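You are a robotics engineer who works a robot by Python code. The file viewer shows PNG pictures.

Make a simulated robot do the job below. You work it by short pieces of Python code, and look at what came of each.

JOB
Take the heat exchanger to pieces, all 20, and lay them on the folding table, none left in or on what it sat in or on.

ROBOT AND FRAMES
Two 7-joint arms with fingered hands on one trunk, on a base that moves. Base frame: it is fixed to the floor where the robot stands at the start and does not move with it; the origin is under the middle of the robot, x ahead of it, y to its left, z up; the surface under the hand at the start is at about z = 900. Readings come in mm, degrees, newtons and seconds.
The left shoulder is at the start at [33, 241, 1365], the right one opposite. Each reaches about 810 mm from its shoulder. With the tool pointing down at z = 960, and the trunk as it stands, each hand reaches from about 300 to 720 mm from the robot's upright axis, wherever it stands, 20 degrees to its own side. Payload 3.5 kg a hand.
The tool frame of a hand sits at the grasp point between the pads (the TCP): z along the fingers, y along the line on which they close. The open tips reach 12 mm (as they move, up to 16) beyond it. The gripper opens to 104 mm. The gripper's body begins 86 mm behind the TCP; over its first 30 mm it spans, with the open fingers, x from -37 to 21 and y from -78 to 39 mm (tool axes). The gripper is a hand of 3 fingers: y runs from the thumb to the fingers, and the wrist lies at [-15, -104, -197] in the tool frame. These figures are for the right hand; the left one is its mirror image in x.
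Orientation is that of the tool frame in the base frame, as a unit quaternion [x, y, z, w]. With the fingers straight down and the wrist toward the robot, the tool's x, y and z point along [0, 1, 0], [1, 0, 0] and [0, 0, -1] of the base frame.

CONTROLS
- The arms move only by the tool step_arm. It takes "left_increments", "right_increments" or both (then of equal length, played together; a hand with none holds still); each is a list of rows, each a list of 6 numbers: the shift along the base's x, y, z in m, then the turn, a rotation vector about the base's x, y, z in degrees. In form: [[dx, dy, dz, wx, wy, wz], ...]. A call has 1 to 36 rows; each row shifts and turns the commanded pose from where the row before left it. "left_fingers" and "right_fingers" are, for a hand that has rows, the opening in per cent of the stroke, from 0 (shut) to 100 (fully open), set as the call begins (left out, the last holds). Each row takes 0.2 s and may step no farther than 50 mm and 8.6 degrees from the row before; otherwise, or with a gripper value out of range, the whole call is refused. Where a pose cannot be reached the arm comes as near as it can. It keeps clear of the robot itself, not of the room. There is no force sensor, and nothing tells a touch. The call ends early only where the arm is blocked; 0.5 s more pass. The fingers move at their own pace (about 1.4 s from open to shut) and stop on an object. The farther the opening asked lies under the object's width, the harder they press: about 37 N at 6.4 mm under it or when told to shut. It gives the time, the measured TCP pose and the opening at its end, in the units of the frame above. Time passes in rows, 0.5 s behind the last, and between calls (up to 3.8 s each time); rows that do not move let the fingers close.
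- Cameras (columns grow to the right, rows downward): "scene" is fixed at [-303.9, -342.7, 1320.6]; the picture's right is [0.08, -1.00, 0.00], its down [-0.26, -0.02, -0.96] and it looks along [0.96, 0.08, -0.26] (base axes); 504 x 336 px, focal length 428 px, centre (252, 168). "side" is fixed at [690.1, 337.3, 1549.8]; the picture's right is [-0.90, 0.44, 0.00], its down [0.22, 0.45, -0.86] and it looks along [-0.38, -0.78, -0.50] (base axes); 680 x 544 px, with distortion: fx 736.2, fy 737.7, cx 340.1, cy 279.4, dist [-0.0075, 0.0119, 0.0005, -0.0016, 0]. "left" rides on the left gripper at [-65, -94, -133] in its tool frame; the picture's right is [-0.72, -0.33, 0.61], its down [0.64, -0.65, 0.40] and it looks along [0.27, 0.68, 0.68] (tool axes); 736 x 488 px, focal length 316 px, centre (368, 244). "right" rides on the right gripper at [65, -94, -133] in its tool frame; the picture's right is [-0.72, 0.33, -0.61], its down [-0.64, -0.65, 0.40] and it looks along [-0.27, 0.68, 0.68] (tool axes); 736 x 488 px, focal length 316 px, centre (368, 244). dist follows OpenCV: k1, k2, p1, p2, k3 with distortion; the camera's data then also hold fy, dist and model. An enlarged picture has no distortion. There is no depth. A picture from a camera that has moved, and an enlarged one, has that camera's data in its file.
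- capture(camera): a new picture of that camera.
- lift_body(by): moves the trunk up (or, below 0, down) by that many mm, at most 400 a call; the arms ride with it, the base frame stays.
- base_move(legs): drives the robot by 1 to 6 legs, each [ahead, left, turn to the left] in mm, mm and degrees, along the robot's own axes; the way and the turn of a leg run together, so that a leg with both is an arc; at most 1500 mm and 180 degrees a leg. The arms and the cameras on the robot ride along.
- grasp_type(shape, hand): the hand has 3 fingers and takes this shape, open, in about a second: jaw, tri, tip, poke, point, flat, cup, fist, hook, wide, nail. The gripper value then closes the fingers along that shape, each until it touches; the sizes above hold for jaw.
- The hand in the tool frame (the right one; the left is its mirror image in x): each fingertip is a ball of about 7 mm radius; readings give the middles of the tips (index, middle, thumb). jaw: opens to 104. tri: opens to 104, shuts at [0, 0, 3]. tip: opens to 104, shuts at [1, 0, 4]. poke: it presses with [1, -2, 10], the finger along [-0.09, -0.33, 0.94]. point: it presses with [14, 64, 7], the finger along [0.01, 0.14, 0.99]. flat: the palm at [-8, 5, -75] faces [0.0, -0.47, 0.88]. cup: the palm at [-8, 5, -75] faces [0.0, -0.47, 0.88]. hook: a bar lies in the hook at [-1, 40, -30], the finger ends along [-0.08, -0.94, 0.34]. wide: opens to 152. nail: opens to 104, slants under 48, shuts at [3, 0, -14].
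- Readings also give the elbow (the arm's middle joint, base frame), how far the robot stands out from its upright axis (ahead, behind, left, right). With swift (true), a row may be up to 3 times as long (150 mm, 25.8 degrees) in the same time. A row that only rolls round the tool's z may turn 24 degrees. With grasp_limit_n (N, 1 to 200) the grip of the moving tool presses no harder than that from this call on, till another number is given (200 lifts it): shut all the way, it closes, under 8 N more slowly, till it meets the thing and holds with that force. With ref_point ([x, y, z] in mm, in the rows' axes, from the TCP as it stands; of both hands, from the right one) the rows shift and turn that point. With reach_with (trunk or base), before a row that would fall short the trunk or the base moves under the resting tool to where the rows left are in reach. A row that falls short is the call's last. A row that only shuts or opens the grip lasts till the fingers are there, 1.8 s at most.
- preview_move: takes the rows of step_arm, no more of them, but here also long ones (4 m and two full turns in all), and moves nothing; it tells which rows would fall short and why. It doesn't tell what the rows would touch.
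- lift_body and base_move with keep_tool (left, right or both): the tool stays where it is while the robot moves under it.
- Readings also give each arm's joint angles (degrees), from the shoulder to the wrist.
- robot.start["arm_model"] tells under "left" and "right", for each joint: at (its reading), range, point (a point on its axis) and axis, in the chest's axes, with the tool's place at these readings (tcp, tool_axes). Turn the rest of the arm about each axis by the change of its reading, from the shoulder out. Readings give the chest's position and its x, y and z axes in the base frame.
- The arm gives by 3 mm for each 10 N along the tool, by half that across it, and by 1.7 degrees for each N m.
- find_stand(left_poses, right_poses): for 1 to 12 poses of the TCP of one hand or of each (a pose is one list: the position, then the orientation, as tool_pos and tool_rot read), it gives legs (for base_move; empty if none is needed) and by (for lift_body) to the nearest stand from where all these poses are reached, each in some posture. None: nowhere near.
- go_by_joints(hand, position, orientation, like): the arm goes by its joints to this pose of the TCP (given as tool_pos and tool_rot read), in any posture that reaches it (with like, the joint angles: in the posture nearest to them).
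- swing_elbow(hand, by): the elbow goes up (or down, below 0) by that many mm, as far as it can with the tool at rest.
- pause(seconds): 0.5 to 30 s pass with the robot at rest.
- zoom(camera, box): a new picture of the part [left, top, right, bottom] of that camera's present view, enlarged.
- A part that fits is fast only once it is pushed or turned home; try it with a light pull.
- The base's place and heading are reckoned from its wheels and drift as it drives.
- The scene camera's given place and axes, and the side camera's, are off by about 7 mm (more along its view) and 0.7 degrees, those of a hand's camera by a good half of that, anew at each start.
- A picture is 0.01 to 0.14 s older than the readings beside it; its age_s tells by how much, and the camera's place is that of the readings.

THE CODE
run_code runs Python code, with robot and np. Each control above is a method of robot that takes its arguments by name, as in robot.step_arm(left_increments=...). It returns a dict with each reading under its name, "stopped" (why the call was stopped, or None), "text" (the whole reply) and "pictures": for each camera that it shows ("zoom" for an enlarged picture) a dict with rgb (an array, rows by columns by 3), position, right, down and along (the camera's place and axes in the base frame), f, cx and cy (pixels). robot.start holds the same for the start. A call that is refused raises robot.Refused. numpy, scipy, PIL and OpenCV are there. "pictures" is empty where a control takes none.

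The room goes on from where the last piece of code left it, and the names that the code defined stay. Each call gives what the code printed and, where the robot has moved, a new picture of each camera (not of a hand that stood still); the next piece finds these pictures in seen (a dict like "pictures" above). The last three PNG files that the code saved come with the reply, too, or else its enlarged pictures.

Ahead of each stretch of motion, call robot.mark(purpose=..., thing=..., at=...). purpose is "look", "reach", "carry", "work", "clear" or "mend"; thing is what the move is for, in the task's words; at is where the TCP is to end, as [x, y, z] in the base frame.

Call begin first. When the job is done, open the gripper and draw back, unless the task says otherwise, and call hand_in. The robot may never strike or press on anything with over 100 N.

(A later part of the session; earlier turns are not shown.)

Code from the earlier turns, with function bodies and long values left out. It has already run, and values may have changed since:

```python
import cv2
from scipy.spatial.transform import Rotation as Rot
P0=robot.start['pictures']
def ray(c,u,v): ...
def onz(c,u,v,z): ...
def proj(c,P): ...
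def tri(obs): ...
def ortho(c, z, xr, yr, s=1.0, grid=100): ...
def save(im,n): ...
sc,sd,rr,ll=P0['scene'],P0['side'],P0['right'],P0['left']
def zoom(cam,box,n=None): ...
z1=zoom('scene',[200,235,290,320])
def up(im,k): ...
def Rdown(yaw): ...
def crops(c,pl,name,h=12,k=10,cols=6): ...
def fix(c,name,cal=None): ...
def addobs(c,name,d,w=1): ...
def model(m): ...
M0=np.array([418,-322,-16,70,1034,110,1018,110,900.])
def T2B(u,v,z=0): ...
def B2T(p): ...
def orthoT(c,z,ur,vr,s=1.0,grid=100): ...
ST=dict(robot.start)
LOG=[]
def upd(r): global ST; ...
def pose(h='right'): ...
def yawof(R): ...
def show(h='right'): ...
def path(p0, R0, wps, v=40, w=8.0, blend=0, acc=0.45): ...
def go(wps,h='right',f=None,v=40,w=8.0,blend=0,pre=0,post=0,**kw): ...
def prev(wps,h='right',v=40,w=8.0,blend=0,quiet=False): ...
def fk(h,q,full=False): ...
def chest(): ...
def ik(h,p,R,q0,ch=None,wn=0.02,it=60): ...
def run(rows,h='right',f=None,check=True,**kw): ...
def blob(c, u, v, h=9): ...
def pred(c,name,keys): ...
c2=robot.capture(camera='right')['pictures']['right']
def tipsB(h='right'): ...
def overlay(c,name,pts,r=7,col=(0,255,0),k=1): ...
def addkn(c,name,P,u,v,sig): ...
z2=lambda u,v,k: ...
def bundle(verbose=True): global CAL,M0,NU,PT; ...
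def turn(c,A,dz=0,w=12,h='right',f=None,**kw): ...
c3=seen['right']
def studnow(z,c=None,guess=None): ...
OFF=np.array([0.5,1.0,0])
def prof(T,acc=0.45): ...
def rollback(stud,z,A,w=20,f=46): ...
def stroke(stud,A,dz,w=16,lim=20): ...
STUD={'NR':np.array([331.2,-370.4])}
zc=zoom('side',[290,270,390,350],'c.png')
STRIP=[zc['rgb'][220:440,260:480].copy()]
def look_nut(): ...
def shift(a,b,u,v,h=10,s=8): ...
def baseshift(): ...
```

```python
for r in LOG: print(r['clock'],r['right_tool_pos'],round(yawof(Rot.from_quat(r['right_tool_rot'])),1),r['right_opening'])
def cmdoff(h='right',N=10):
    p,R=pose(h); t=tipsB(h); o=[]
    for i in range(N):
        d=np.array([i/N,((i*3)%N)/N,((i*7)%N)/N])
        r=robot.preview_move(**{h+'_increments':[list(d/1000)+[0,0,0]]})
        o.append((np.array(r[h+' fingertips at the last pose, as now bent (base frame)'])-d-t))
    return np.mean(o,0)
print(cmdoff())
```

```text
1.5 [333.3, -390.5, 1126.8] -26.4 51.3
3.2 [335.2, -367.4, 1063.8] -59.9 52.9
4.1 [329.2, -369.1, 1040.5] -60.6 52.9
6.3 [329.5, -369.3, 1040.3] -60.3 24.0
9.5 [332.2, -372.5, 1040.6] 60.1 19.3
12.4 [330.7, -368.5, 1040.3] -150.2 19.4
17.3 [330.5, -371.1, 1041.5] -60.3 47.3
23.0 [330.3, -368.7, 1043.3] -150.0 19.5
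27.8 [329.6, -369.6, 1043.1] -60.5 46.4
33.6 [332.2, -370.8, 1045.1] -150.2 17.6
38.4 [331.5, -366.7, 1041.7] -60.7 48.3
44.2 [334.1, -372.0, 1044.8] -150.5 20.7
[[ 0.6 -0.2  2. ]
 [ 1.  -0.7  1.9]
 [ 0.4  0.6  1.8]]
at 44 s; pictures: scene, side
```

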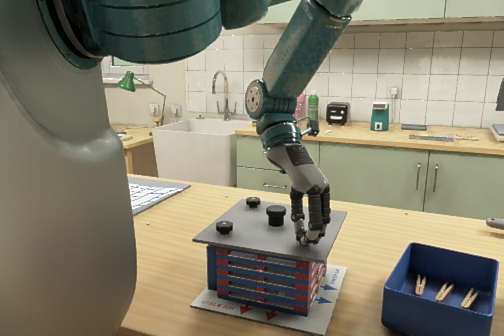

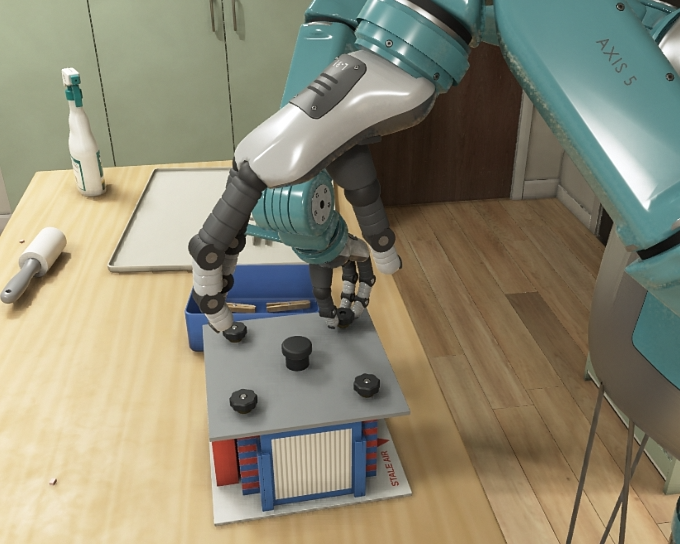

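```python
CMD={}
def sync(h='right'):
    p,R=pose(h); CMD[h]=[p+cmdoff(h).mean(0),R]
sync('right'); sync('left'); print(CMD['right'][0],CMD['left'][0])
def advance(h,rows,ref=None):
    p,R=CMD[h]; p=p.copy(); c=None if ref is None else np.array(ref,float)
    for q in rows:
        dR=Rot.from_rotvec(np.radians(q[3:])); p=p+np.array(q[:3])*1000
        if c is not None: c2=dR.apply(c); p=p+c-c2; c=c2
        R=dR*R
    CMD[h]=[p,R]
def run(rows,h='right',f=None,check=True,**kw):
    r=None
    for i in range(0,len(rows),36):
        rw=[[float(x) for x in q] for q in rows[i:i+36]]; a={h+'_increments':rw}
        if check and np.abs(np.array(rw)).max()>0:
            pv=robot.preview_move(**a)
            if 'every row is in reach' not in pv['text']: raise RuntimeError(pv['text'])
        if f is not None: a[h+'_fingers']=float(f)
        r=upd(robot.step_arm(**a,**kw)); advance(h,rw,kw.get('ref_point'))
        bad=[l for l in r['text'].split('\n') if 'out of reach' in l or 'short' in l or 'block' in l]
        if bad or r.get('stopped'): sync(h); raise RuntimeError(str(bad)+str(r.get('stopped')))
    return r
def err(h='right'):
    p,R=pose(h); return p-CMD[h][0],np.degrees((R*CMD[h][1].inv()).as_rotvec())
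def blendrot(h='right',k=0.3):
    e=err(h)[1]; CMD[h][1]=Rot.from_rotvec(np.radians(e)*k)*CMD[h][1]
def go(wps,h='right',f=None,v=40,w=8.0,blend=0,pre=0,post=0,**kw):
    p,R=CMD[h]; rows=[[0]*6]*pre+path(p,R,wps,v,w,blend)+[[0]*6]*post
    return run(rows,h,f,**kw)
def prev(wps,h='right',v=40,w=8.0,blend=0,quiet=False):
    p,R=CMD[h]; rows=path(p,R,wps,v,w,blend)
    while len(rows)>36:
        v*=1.3;w*=1.3; rows=path(p,R,wps,v,w,blend)
    r=robot.preview_move(**{h+'_increments':[[float(x) for x in q] for q in rows]})
    if not quiet: print(len(rows),r['text'].split('\n')[0])
    return 'every row is in reach' in r['text']
def rollback(stud,z,A,w=20,f=46):
    p,R=CMD['right']; y1=yawof(R)-A; tgt=np.array([stud[0],stud[1],z])-Rdown(y1).apply(OFF)
    sp=prof(abs(A)/w); d=(tgt-p)/1000
    fixr=np.degrees((Rdown(y1)*(Rot.from_rotvec([0,0,-np.radians(A)])*R).inv()).as_rotvec())
    rows=[[0]*6]+[[0,0,0,0,0,-A*s] for s in sp]+[list(d)+list(fixr)]
    return run(rows,f=f)
def stroke(stud,A,dz,w=16,lim=20):
    p,R=CMD['right']; c=np.array(stud[:2])-p[:2]; sp=prof(abs(A)/w)
    rows=[[0]*6]+[[0,0,dz*s/1000,0,0,A*s] for s in sp]
    return run(rows,f=0,ref_point=[float(c[0]),float(c[1]),0.],grasp_limit_n=lim)
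rollback(STUD['NR'],1043.2,270); print(err()); blendrot(); stroke(STUD['NR'],270,3.0); show(); print(err(),cmdoff().mean(0)); look_nut()
```

```text
[ 334.8 -372.1 1046.7] [ 530.2  -27.4 1321.2]
(array([-0.3, -0.6, -0.1]), array([-0.2, -0.1, -0.1]))
right t 54.5 p [ 331.2 -370.3 1045. ] T [ -69.   -69.2 1045. ] yaw -150.4 z [  0.1   0.2 -57.3] open 18.4 tips [[8.5, 17.3, 4.5], [-10.8, 14.4, 4.2], [-1.6, -17.9, 3.1]] q [-62.3, 140.9, 25.7, 102.9, -65.1, 77.4, 10.4] elb [261.4, -418.6, 1447.6]
(array([-0.6, -0.8, -1.2]), array([ 0.2, -0.2,  0.1])) [0.7 0.7 2.2]
at 55 s; pictures: scene, side, c.png
```

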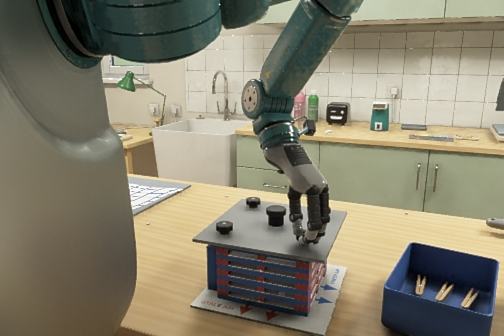

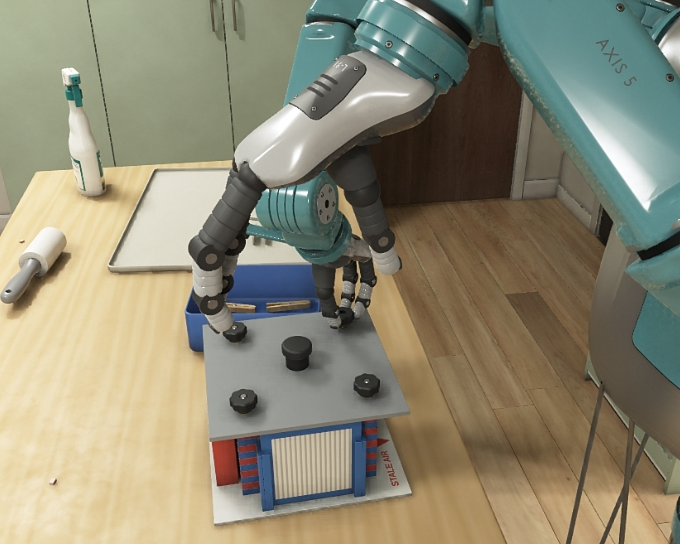

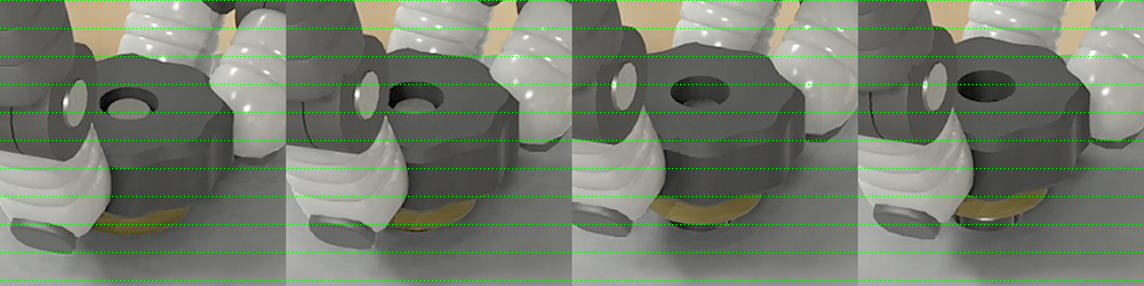

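```python
def nut_height(stud,zg,cam='side',ret=False):
    # height of the nut's top from its dark bore, matched as an ellipse over the stud's axis
    c0=fix(P0[cam],cam); u,v=proj(c0,[stud[0],stud[1],zg]); h=30
    z=zoom(cam,[u-h*1.25,v-h,u+h*1.25,v+h]); cf=fix(z,cam)
    g=cv2.GaussianBlur(z['rgb'].astype(np.float32).mean(2),(0,0),1.0)
    th=np.linspace(0,2*np.pi,48,endpoint=False); ring=np.stack([np.cos(th),np.sin(th),0*th],1)
    away=(ring[:,:2]@cf['along'][:2])>-0.1*np.linalg.norm(cf['along'][:2]); ring=ring[away]
    best=(-1e9,)
    for dx in np.arange(-2,2.1,0.25):
        lat=np.array([cf['right'][0],cf['right'][1],0])*dx
        for zz in np.arange(zg-5,zg+8,0.1):
            C=np.array([stud[0],stud[1],zz])+lat
            a=proj(cf,C+3.7*ring).astype(np.float32); b=proj(cf,C+5.0*ring).astype(np.float32)
            ia=cv2.remap(g,a[None,:,0],a[None,:,1],1); ib=cv2.remap(g,b[None,:,0],b[None,:,1],1)
            s=np.median(np.log((ib+3)/(ia+3)))
            if s>best[0]: best=(s,zz,dx)
    im=z['rgb'].copy(); C=np.array([stud[0],stud[1],best[1]])+np.array([cf['right'][0],cf['right'][1],0])*best[2]
    im=(255*(im/255.)**0.6).astype(np.uint8)
    for q in proj(cf,C+4.3*ring): cv2.circle(im,(int(q[0]),int(q[1])),1,(0,255,0),-1)
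    STRIP.append(im[120:440,200:480]); 
    return best
STRIP=[]
print(nut_height(STUD['NR'],1046)); save(np.hstack(STRIP),'c.png')
p,R=CMD['right']
for a in (20,40,60): 
    r=robot.preview_move(right_increments=[[0,0,0,0,0,10]]*(a//10)); print(a,r['text'][:60])
r=robot.preview_move(right_increments=[[0,0,0,0,0,-10]]*36); print(r['text'][:260])
```

```text
(np.float32(0.992699), np.float64(1052.09999999999), np.float64(-0.5))
20 every row is in reach
right fingertips at the last pose, as 
40 every row is in reach
right fingertips at the last pose, as 
60 every row is in reach
right fingertips at the last pose, as 
right hand would fall short: row 32, 33, 34, 35, 36 (row 32: joint 1, 7 at its end (1 is at the shoulder); short by 1.0 mm and 9.0 degrees; another posture of the arm reaches the last pose; with reach_with the robot looks for a place from which the rows are in
at 55 s; pictures: scene, side, c.png
```

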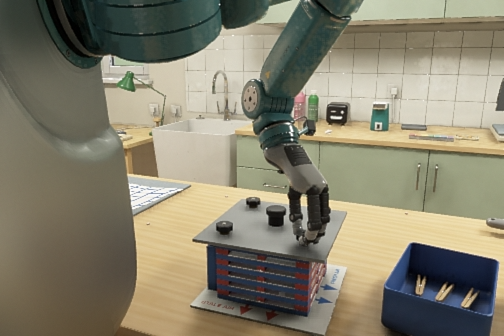

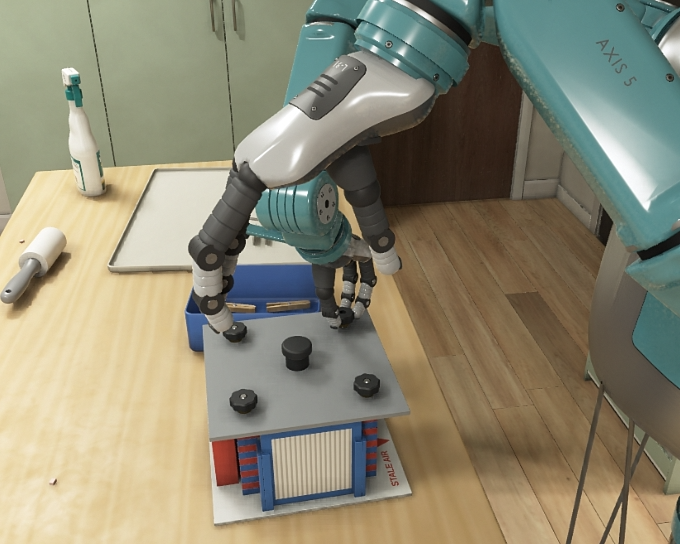

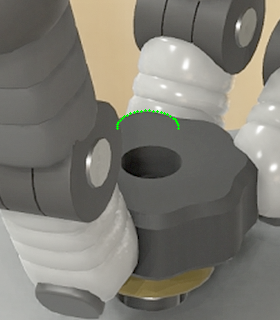

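```python
def nut_height(stud,zg,cam='side',lo=2.5,hi=4.5):
    c0=fix(P0[cam],cam); u,v=proj(c0,[stud[0],stud[1],zg]); h=30
    z=zoom(cam,[u-h*1.25,v-h,u+h*1.25,v+h]); cf=fix(z,cam)
    g=cv2.GaussianBlur(z['rgb'].astype(np.float32).mean(2),(0,0),1.0)
    th=np.linspace(0,2*np.pi,48,endpoint=False); ring=np.stack([np.cos(th),np.sin(th),0*th],1)
    away=(ring[:,:2]@cf['along'][:2])>-0.3*np.linalg.norm(cf['along'][:2]); ring=ring[away]
    best=(-1e9,0,0)
    for dx in np.arange(-2,2.1,0.25):
        lat=np.array([cf['right'][0],cf['right'][1],0])*dx
        for zz in np.arange(zg-lo,zg+hi,0.1):
            C=np.array([stud[0],stud[1],zz])+lat
            a=proj(cf,C+3.8*ring).astype(np.float32); b=proj(cf,C+4.8*ring).astype(np.float32)
            ia=cv2.remap(g,a[None,:,0],a[None,:,1],1); ib=cv2.remap(g,b[None,:,0],b[None,:,1],1)
            s=np.mean(np.clip(np.log((ib+3)/(ia+3)),-1,0.6)*(ib<95))
            if s>best[0]: best=(round(float(s),2),round(float(zz),1),float(dx))
    im=z['rgb'].copy(); C=np.array([stud[0],stud[1],best[1]])+np.array([cf['right'][0],cf['right'][1],0])*best[2]
    im=(255*(im/255.)**0.6).astype(np.uint8)
    for q in proj(cf,C+4.3*ring): cv2.circle(im,(int(q[0]),int(q[1])),1,(0,255,0),-1)
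    STRIP.append(im[150:470,220:460]); 
    return best
STRIP=[]
print(nut_height(STUD['NR'],1046)); save(np.hstack(STRIP),'c.png')
z=zoom('scene',[270,205,354,261]); save(up((255*(z['rgb']/255.)**0.6).astype(np.uint8),2),'b.png')
cf=fix(z1,'scene')
# layer heights at the near left corner of the stack
for v in (90,108,148,187,228,268,307,347,386,425,465,498):
    o,d=ray(cf,282/2,v/2); a=B2T(o); dd=B2T(o+d)-a; q=a+dd*(-80-a[0])/dd[0]; print(v,q)
```

```text
(0.6, 1046.3, -0.25)
90 [ -80.    78.8 1002.8]
108 [-80.   78.9 998.6]
148 [-80.   79.1 989.3]
187 [-80.   79.3 980.1]
228 [-80.   79.5 970.3]
268 [-80.   79.7 960.7]
307 [-80.   80.  951.3]
347 [-80.   80.2 941.6]
386 [-80.   80.4 932.1]
425 [-80.   80.6 922.5]
465 [-80.   80.8 912.6]
498 [-80.   81.  904.4]
at 55 s; pictures: c.png, b.png
```

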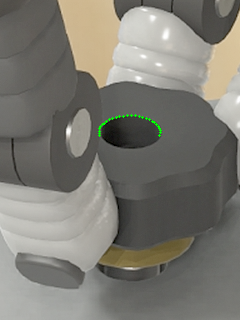

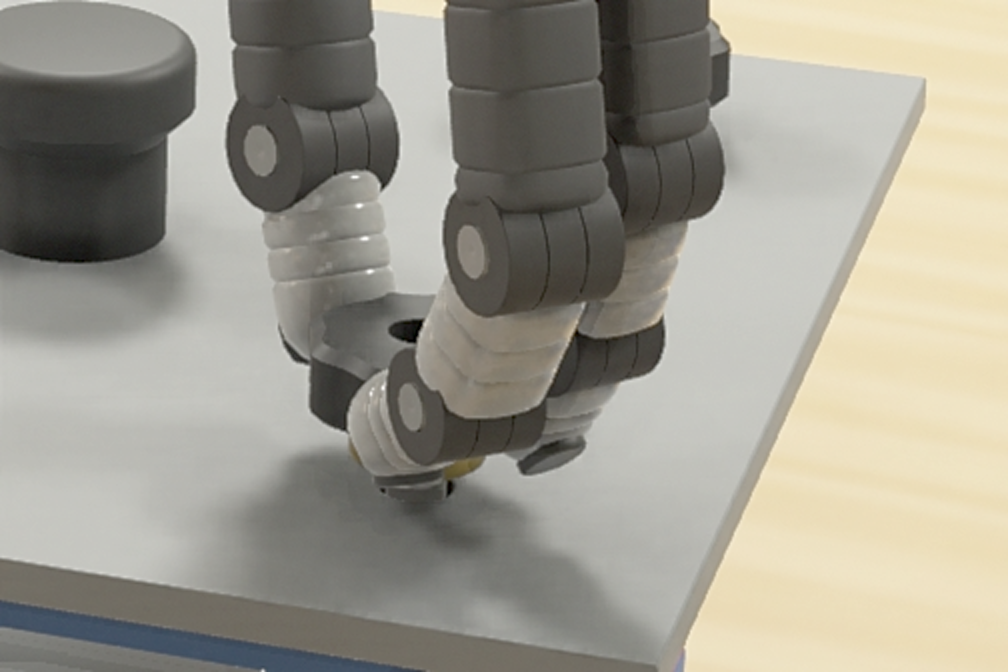

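```python
def unscrew(name,ztop,y0,A,nmax,back=None,cam='side',pull=3.0):
    stud=STUD[name]
    for i in range(nmax):
        b=back if (i==0 and back is not None) else A
        if b: rollback(stud,ztop-2.3,b); blendrot()
        stroke(stud,A,1.25*A/360+pull-1,w=18)
        exp=ztop+1.25*A/360
        s,zt,dx=nut_height(stud,exp,cam); TURN[name]=TURN.get(name,0)+A
        print(name,'turns %.2f'%(TURN[name]/360),'top',zt,'expected %.1f'%exp,'score',s,dx,'err',err()[0],'open',ST['right_opening'])
        if abs(zt-exp)>0.8 or s<0.3: return zt,True
        ztop=zt
    return ztop,False
TURN={'NR':1350}; STRIP=[]
zt,fr=unscrew('NR',1046.3,-80,315,4,back=290); save(np.hstack(STRIP),'c.png'); show()
```

```text
NR turns 4.62 top 1044.9 expected 1047.4 score 0.12 1.5 err [ 0.4 -0.7  0. ] open 21.6
right t 65.2 p [ 331.8 -370.  1047.1] T [ -68.5  -68.8 1047.1] yaw -125.4 z [  0.1   0.1 -57.3] open 21.6 tips [[7.1, 17.6, 3.7], [-11.9, 18.2, 3.0], [0.0, -17.6, 1.7]] q [-60.8, 140.7, 27.0, 113.0, -81.5, 78.6, 3.1] elb [261.7, -420.9, 1451.4]
at 65 s; pictures: scene, right, side, c.png
```

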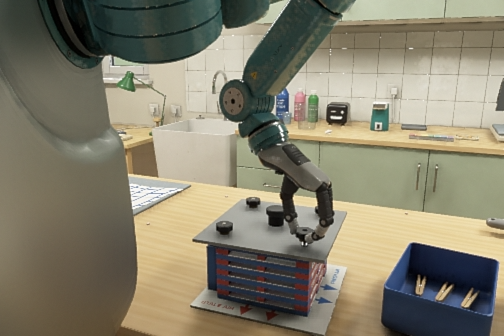

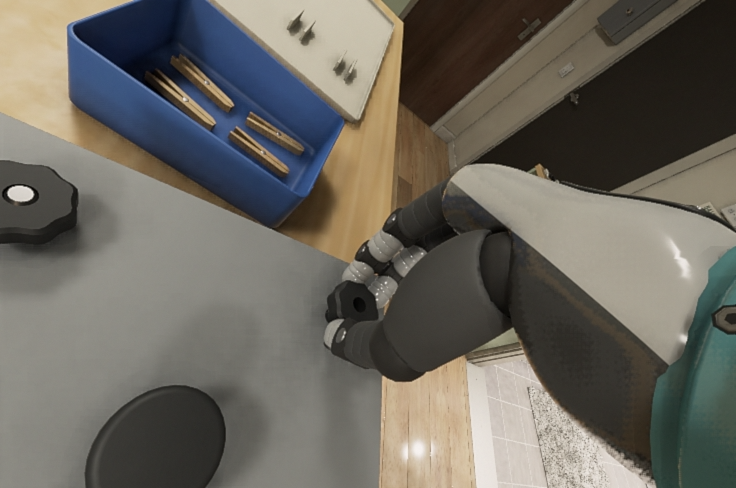

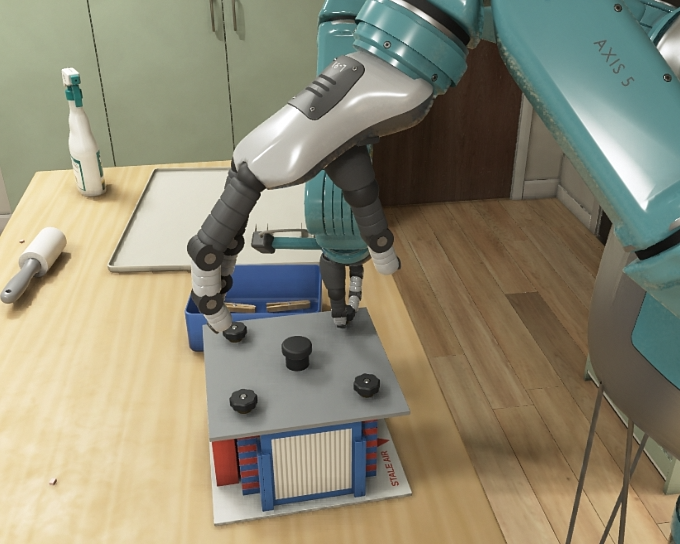

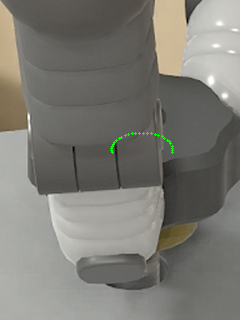

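```python
STRIP=[]
z=zoom('scene',[270,205,354,261]); im=up((255*(z['rgb']/255.)**0.6).astype(np.uint8),2); cf=fix(z,'scene')
for zz in (1023.6,1041,1046.3,1047.4,1050):
    u,v=(proj(cf,[*STUD['NR'],zz])+.5)*2; cv2.circle(im,(int(u),int(v)),2,(0,255,0),-1)
save(im,'b.png')
za=zoom('right',[300,260,400,350]); save((255*(za['rgb']/255.)**0.6).astype(np.uint8),'a.png')
print(cmdoff().mean(0))
```

```text
[-0.5  0.5  1. ]
at 65 s; pictures: scene, side, b.png, a.png
```

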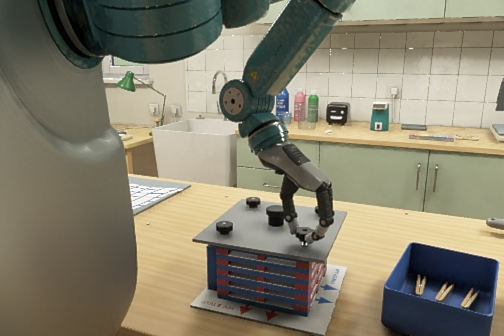

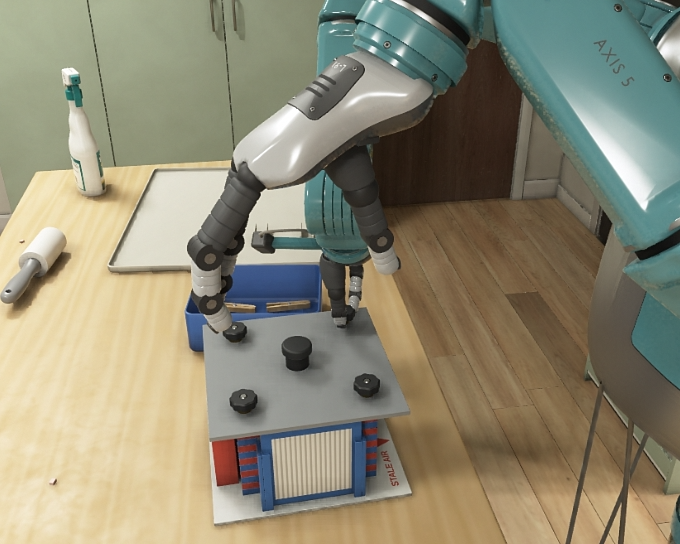

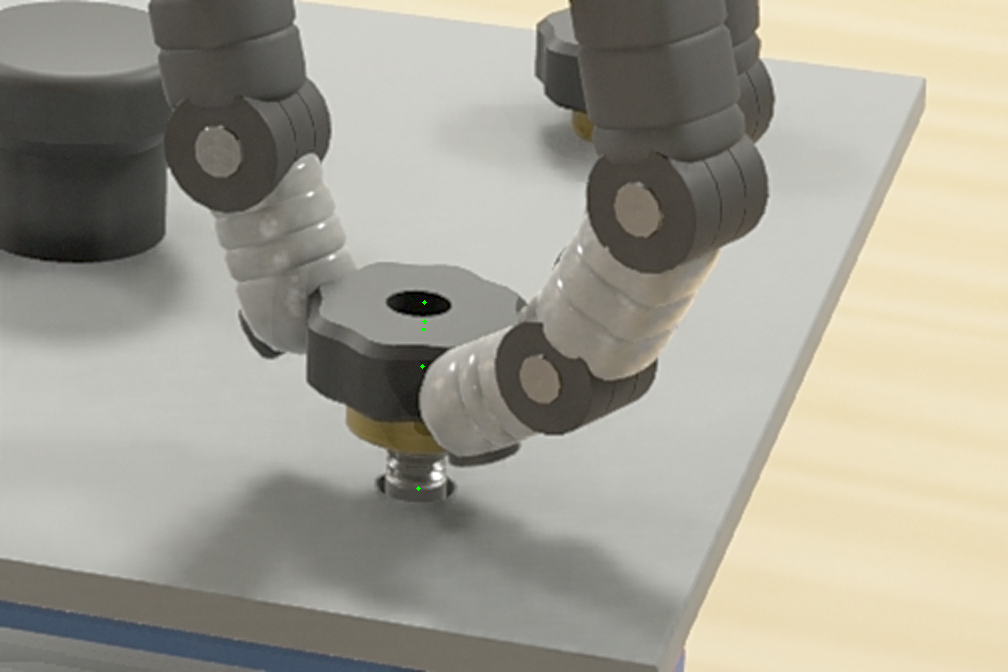

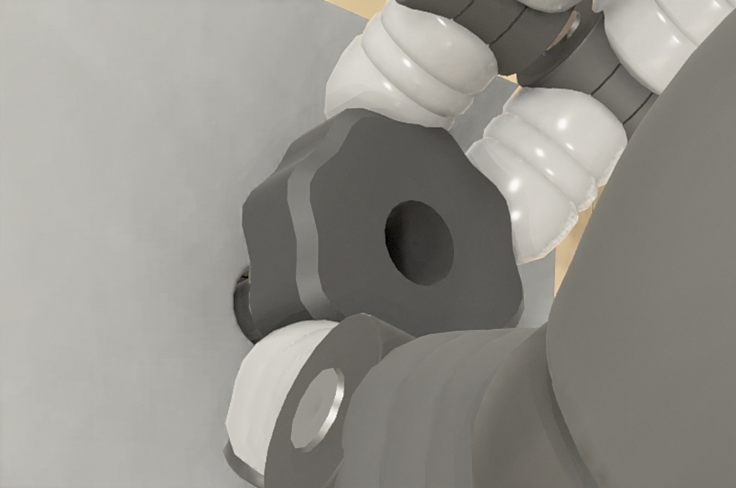

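```python
save(orthoT(fix(c3,'right'),901,(-300,600),(-200,1250),0.9),'a.png')
save(orthoT(fix(ll,'left'),901,(-300,600),(-200,1250),0.9),'b.png')
a=orthoT(fix(c2,'right'),901,(-300,600),(-900,300),0.6); b=orthoT(fix(sd,'side'),901,(-300,600),(-900,300),0.6)
c=orthoT(fix(seen['right'],'right'),901,(-300,600),(-900,300),0.6); d=orthoT(fix(sc,'scene'),901,(-300,600),(-900,300),0.6)
save(np.vstack([np.hstack([a,b]),np.hstack([c,d])]),'c.png')
```

```text
at 65 s; pictures: a.png, b.png, c.png
```

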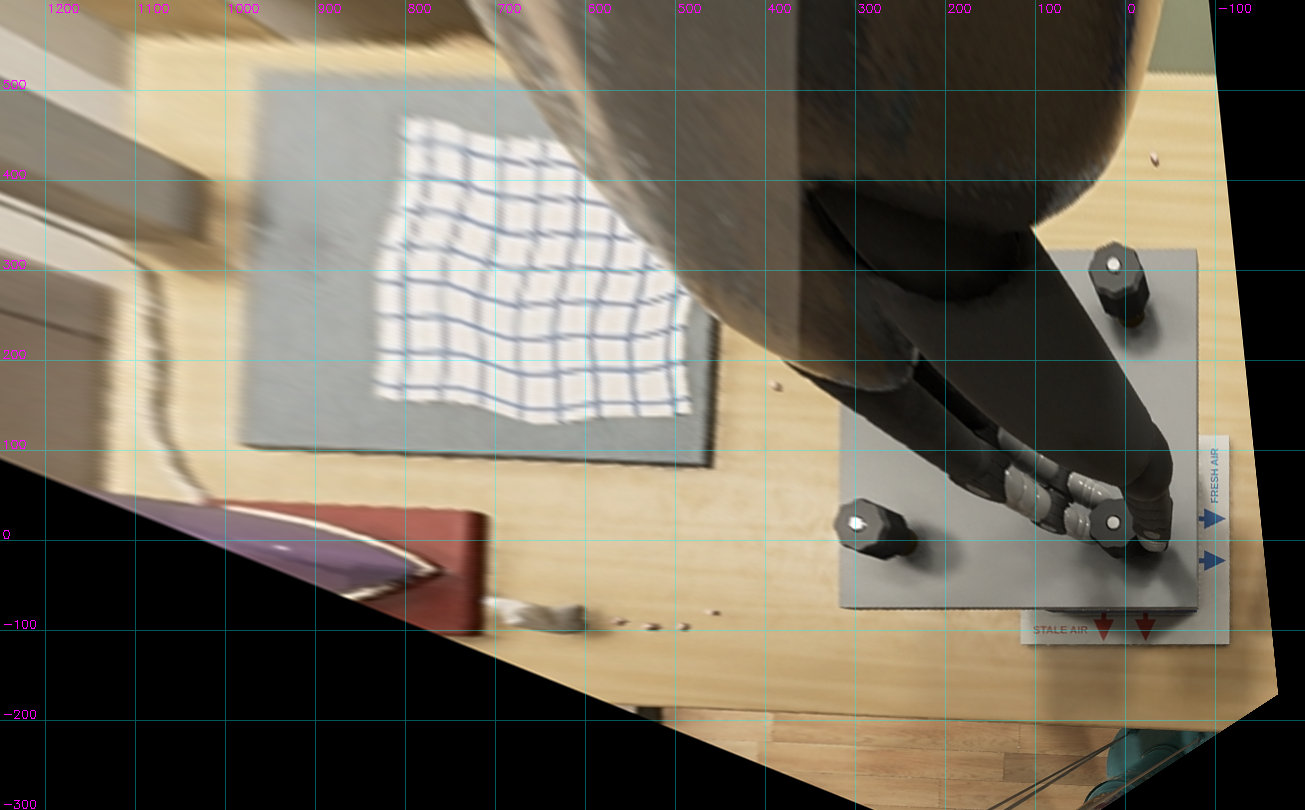

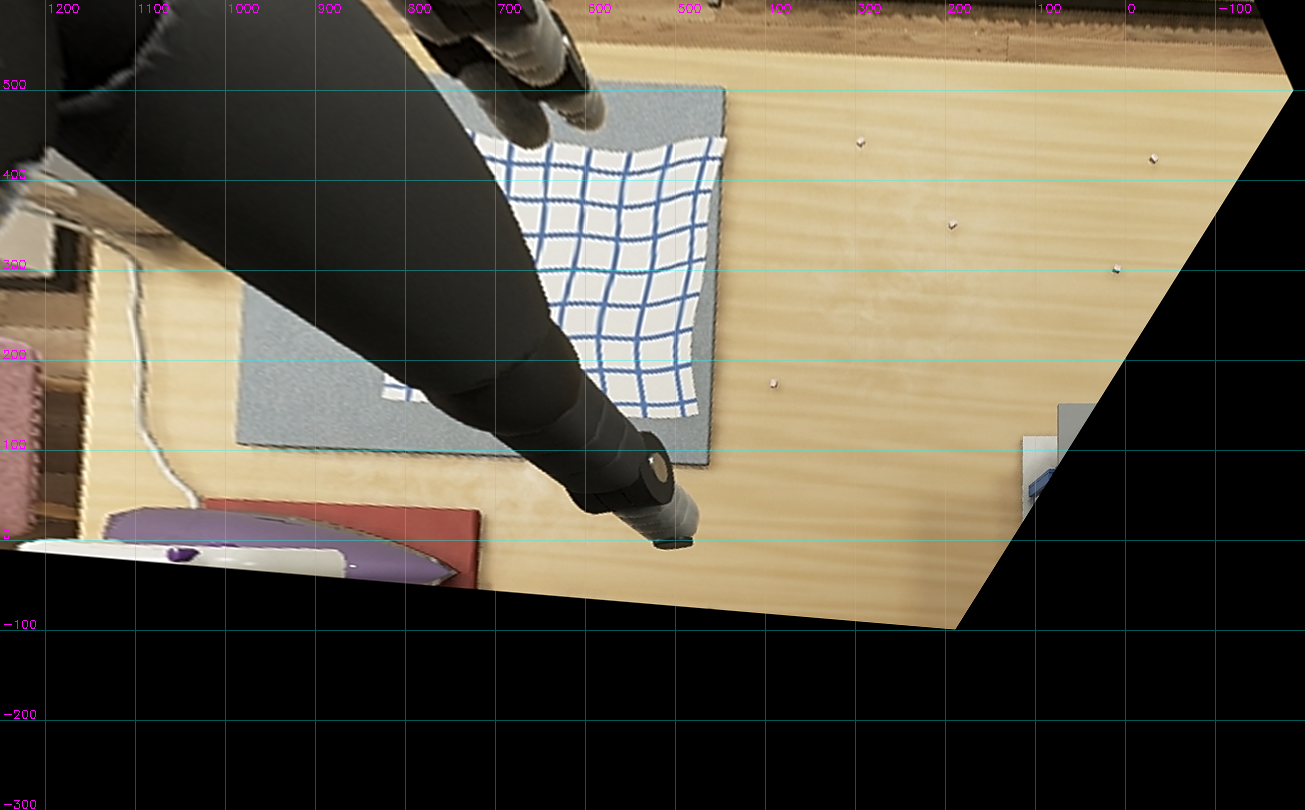

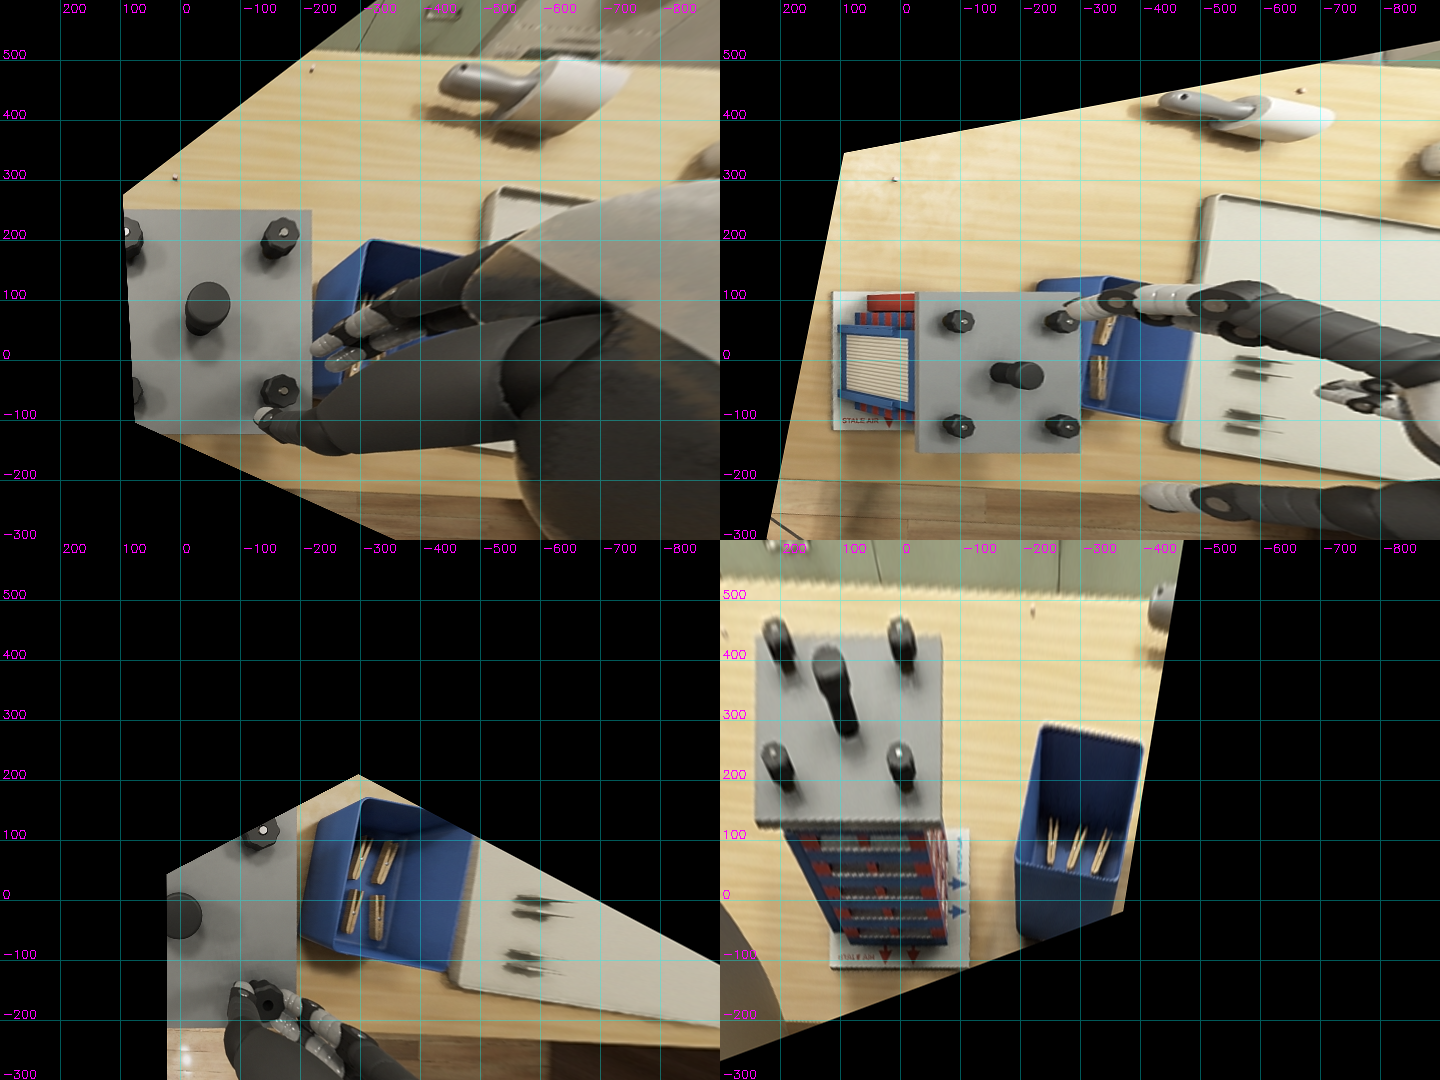

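```python
YT=M0[2]
NUTPL={'NR':(-157,-165),'FR':(-156,-100),'NL':(-154,-35),'FL':(-152,30)}
def rollto(y1):
    y0=yawof(CMD['right'][1]); return y0,y1
p,R=CMD['right']; tgt=T2B(*NUTPL['NR'],916.0)
dy=(YT+90)-(yawof(R)%360); print(dy,tgt)
wps=[(p+[0,0,30],None,14),(tgt+[0,0,160],[0,0,dy]),(tgt+[0,0,20],None)]
if prev(wps,blend=15):
    robot.mark(purpose='carry',thing='near right nut',at=tgt.tolist())
    go(wps[:1]); show()
    z=zoom('scene',[270,195,354,251]); save(up((255*(z['rgb']/255.)**0.6).astype(np.uint8),1.5),'b.png')
```

```text
-159.85936491481186 [ 221.  -439.3  916. ]
27 every row is in reach
right t 66.4 p [ 332.2 -368.9 1078.6] T [ -68.4  -67.6 1078.6] yaw -125.7 z [  0.   -0.  -57.3] open 21.6 tips [[7.1, 17.6, 3.7], [-11.9, 18.2, 3.0], [0.0, -17.6, 1.7]] q [-55.7, 139.6, 27.0, 114.9, -79.0, 81.6, 1.7] elb [247.9, -423.3, 1468.7]
at 66 s; pictures: scene, right, side, b.png
```

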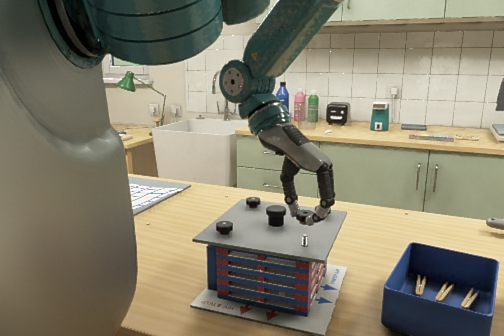

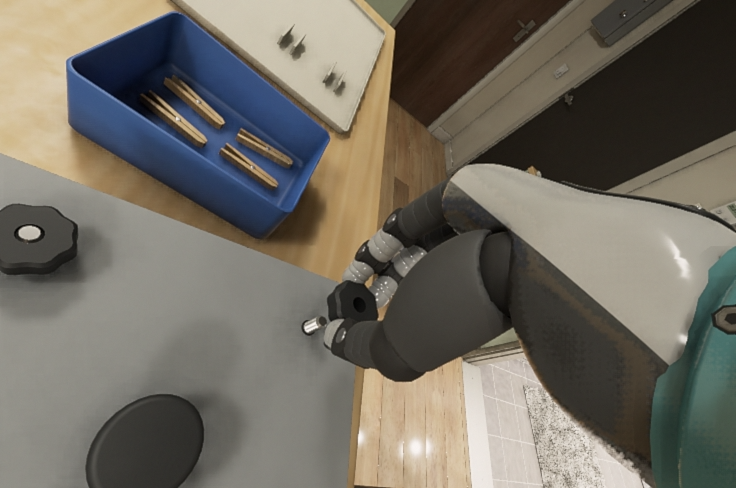

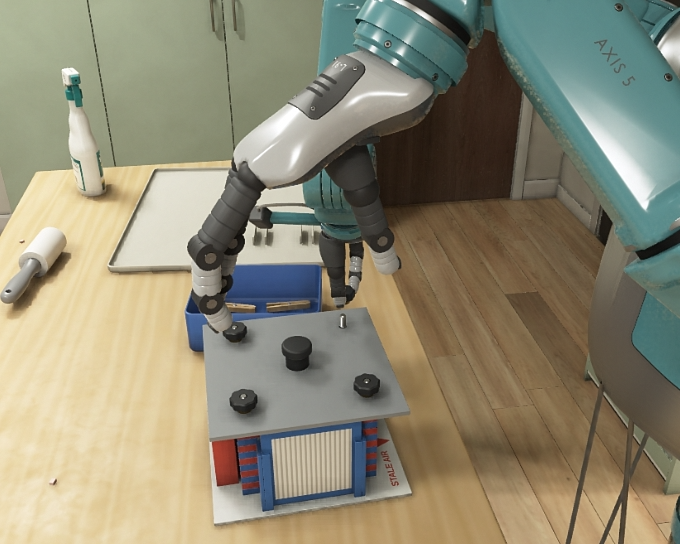

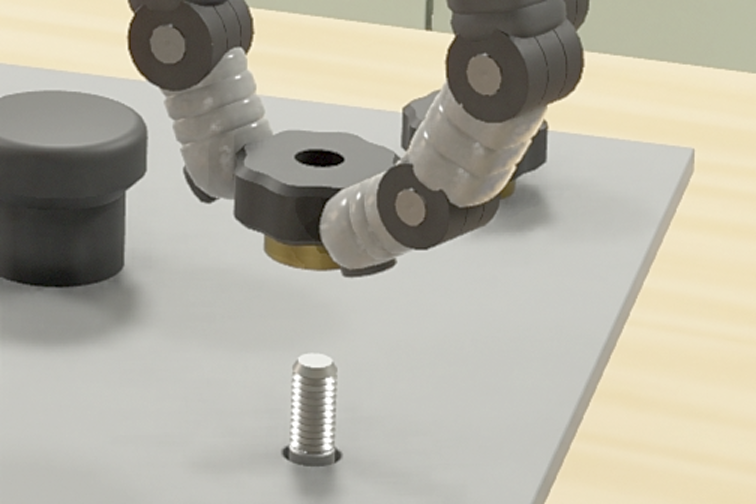

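```python
go([(tgt+[0,0,160],[0,0,dy]),(tgt+[0,0,14],None)],blend=40); show(); print(err())
c4=robot.capture(camera='right')['pictures']['right']
pl=pred(c4,'right',PT.keys()); crops(c4,pl,'a.png',cols=5)
```

```text
right t 71.9 p [ 221.6 -439.2  929. ] T [-156.4 -164.8  929. ] yaw 74.6 z [ -0.4  -0.1 -57.3] open 19.2 tips [[5.3, 16.7, 4.2], [-10.6, 14.7, 2.6], [-0.8, -18.7, 3.4]] q [-34.2, 50.6, 24.3, 98.6, -86.3, 76.8, 88.5] elb [-51.9, -479.8, 1199.5]
(array([ 0.6,  0.1, -1. ]), array([-0. ,  0.3,  0. ]))
at 72 s; pictures: scene, right, side, a.png
```

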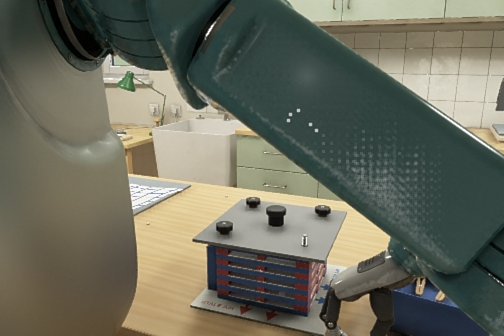

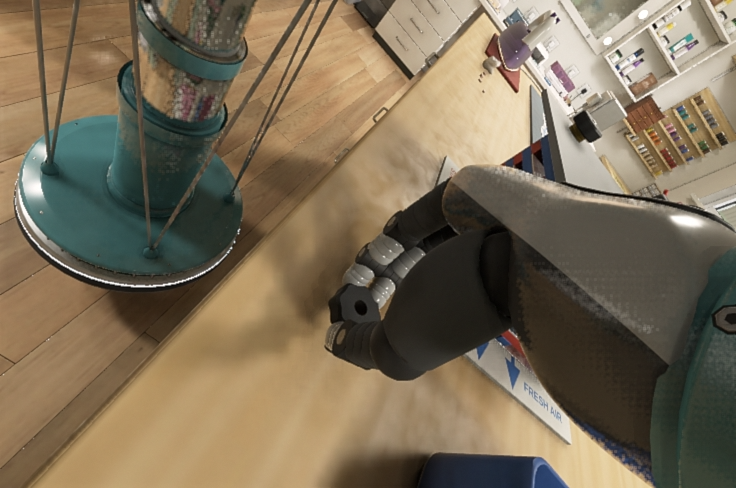

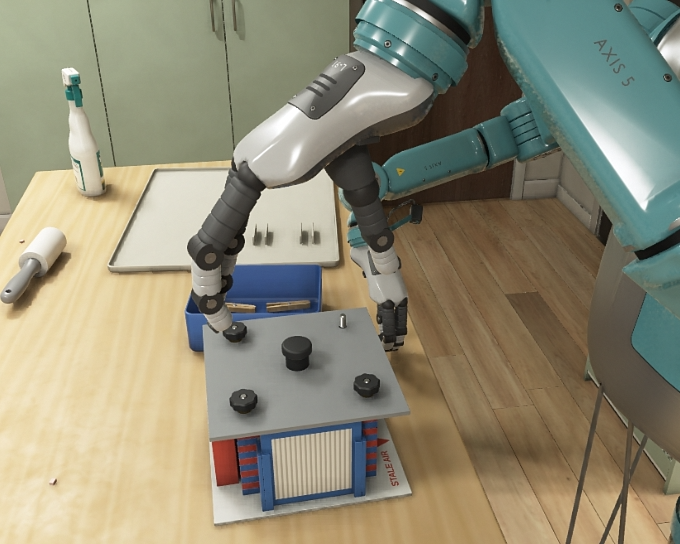

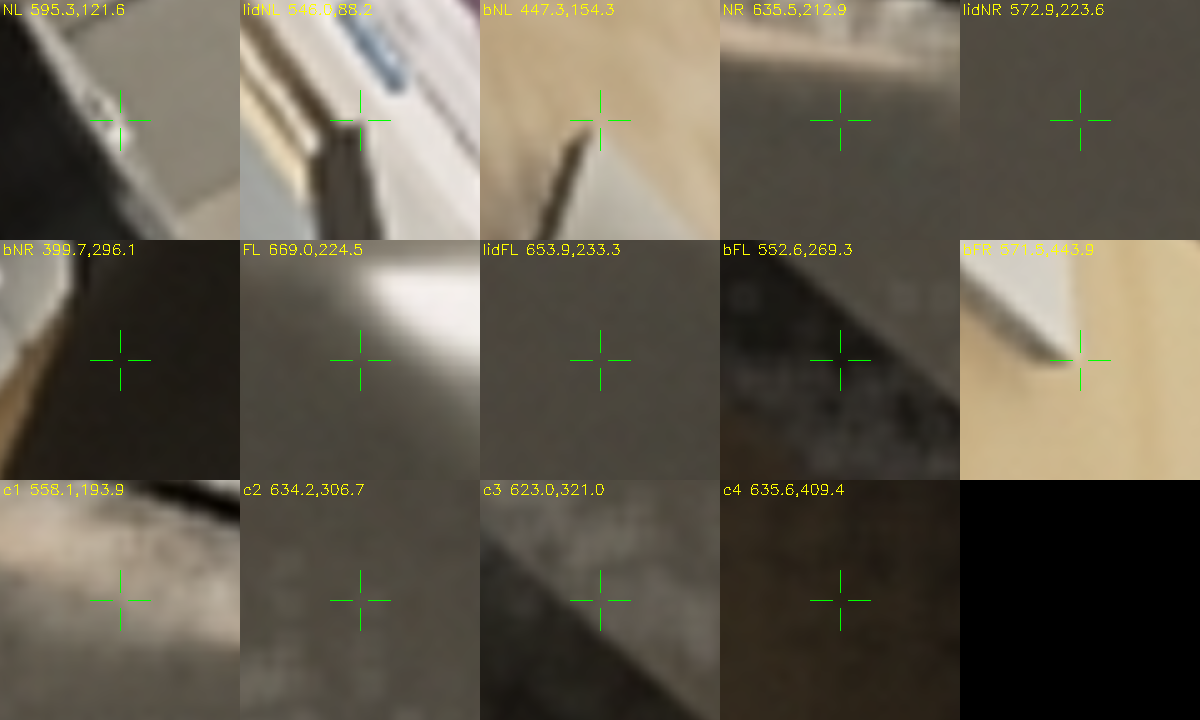

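```python
go([(tgt+[0,0,-0.7],None)],v=10); print(err()); 
z=zoom('side',[350,310,440,382]); save(z['rgb'],'a.png')
robot.mark(purpose='clear',thing='near right nut',at=(tgt+[0,0,60]).tolist())
go([(tgt+[0,0,60],None)],f=46,pre=1,v=30); show()
```

```text
(array([1. , 0.7, 1.3]), array([-0. ,  0.3,  0. ]))
right t 75.3 p [ 222.1 -439.3  977.3] T [-155.9 -164.7  977.3] yaw 74.6 z [ -0.4  -0.1 -57.3] open 46.9 tips [[5.9, 31.4, 4.5], [-11.5, 30.4, 3.3], [-1.3, -31.9, 3.1]] q [-39.3, 52.5, 32.9, 105.4, -83.3, 80.0, 93.8] elb [-62.0, -488.3, 1216.2]
at 75 s; pictures: scene, right, side, a.png
```

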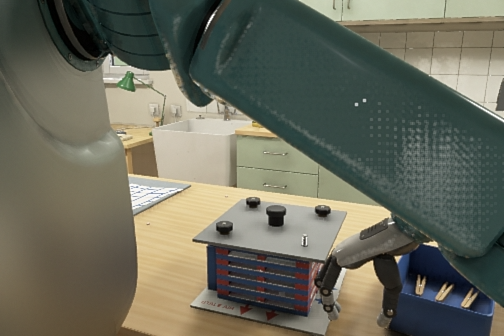

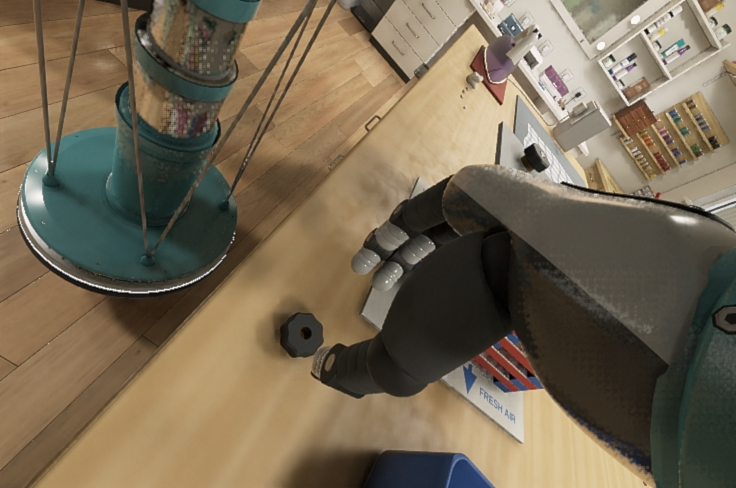

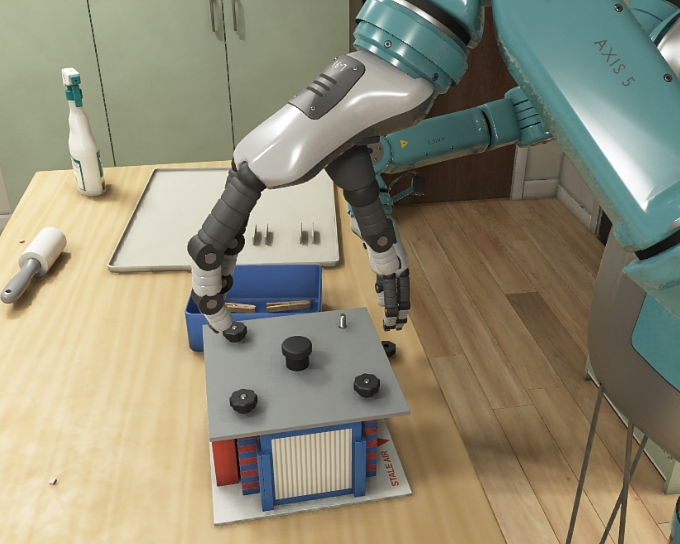

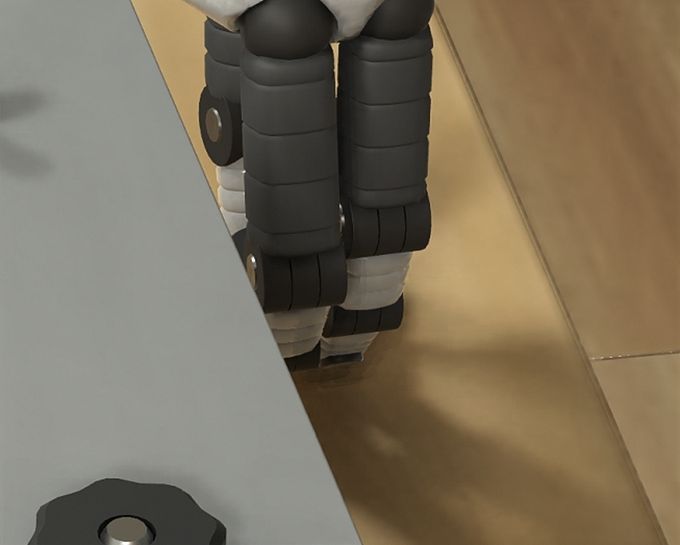

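```python
import re
for k in ('FR','NL','FL'): STUD[k]=PT[k][:2]+(STUD['NR']-PT['NR'][:2])
def firstfail(rows,h='right'):
    r=robot.preview_move(**{h+'_increments':[[float(x) for x in q] for q in rows]}); t=r['text'].split('\n')[0]
    if 'every row' in t: return None,''
    m=re.search(r'\(row (\d+): ([^;]*)',t); return int(m.group(1)),m.group(2)
def approach_wps(name,y0,ztop=1041.3):
    p,R=CMD['right']; ya=yawof(R); ya=ya if ya>-100 else ya+360
    q=np.array([*STUD[name],ztop-2.0])-Rdown(y0).apply(OFF)
    w1=np.array([p[0],p[1],1085.]); dy=y0-ya
    return [(w1,[0,0,dy*0.12]),(q+[0,0,46],[0,0,dy*0.88]),(q,None,18)]
def scan(name,ys=(-90,-75,-60,-45,-30)):
    for y0 in ys:
        rows=path(*CMD['right'],approach_wps(name,y0),v=70,w=16,blend=15); n=len(rows)
        k,why=firstfail(rows+[[0,0,0,0,0,20]]*min(18,36-n))
        print(name,y0,n,'ok all' if k is None else ('approach fails row %d '%k if k<=n else 'max yaw %d '%(y0+20*(k-n-1))),why)
scan('FR')
```

```text
FR -90 15 approach fails row 8  joint 5, 7 at its end (1 is at the shoulder)
FR -75 14 approach fails row 8  joint 5, 7 at its end (1 is at the shoulder)
FR -60 13 approach fails row 7  joint 5, 7 at its end (1 is at the shoulder)
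FR -45 12 approach fails row 7  joint 5, 7 at its end (1 is at the shoulder)
FR -30 12 approach fails row 8  joint 5, 7 at its end (1 is at the shoulder)
at 75 s; pictures: scene, side
```

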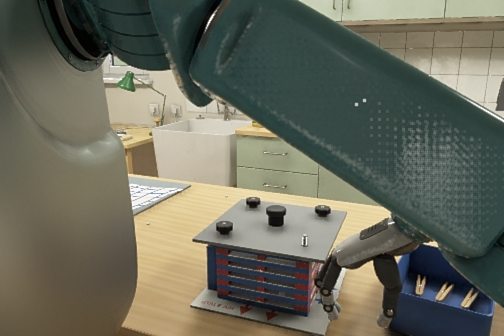

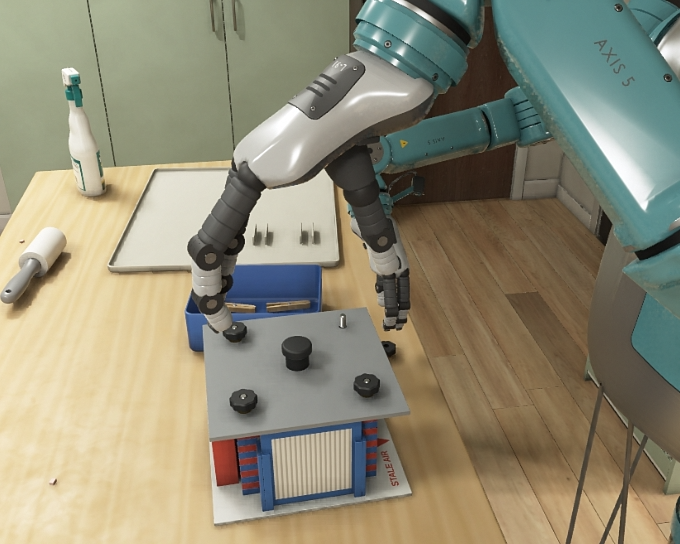

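```python
scan('FR',(0,20,40,60,75))
for y0 in (30,50,75):
  for y1 in (170,190):
    rows=path(*CMD['right'],approach_wps('FR',y0),v=70,w=16,blend=15); rows+=[[0,0,0,0,0,(y1-y0)/7]]*7; n=len(rows)
    k,why=firstfail(rows+[[0,0,0,0,0,-20]]*min(18,36-n)); print(y0,y1,n,k,None if k is None else y1-20*(k-n-1),why)
```

```text
FR 0 10 ok all 
FR 20 9 ok all 
FR 40 9 max yaw 380  joint 7 at its end (1 is at the shoulder)
FR 60 9 max yaw 380  joint 7 at its end (1 is at the shoulder)
FR 75 9 max yaw 375  joint 7 at its end (1 is at the shoulder)
30 170 16 26 -10 joint 5, 7 at its end (1 is at the shoulder)
30 190 16 27 -10 joint 5, 7 at its end (1 is at the shoulder)
50 170 16 26 -10 joint 5, 7 at its end (1 is at the shoulder)
50 190 16 27 -10 joint 5, 7 at its end (1 is at the shoulder)
75 170 16 26 -10 joint 5, 7 at its end (1 is at the shoulder)
75 190 16 27 -10 joint 5, 7 at its end (1 is at the shoulder)
at 75 s; pictures: scene, side
```

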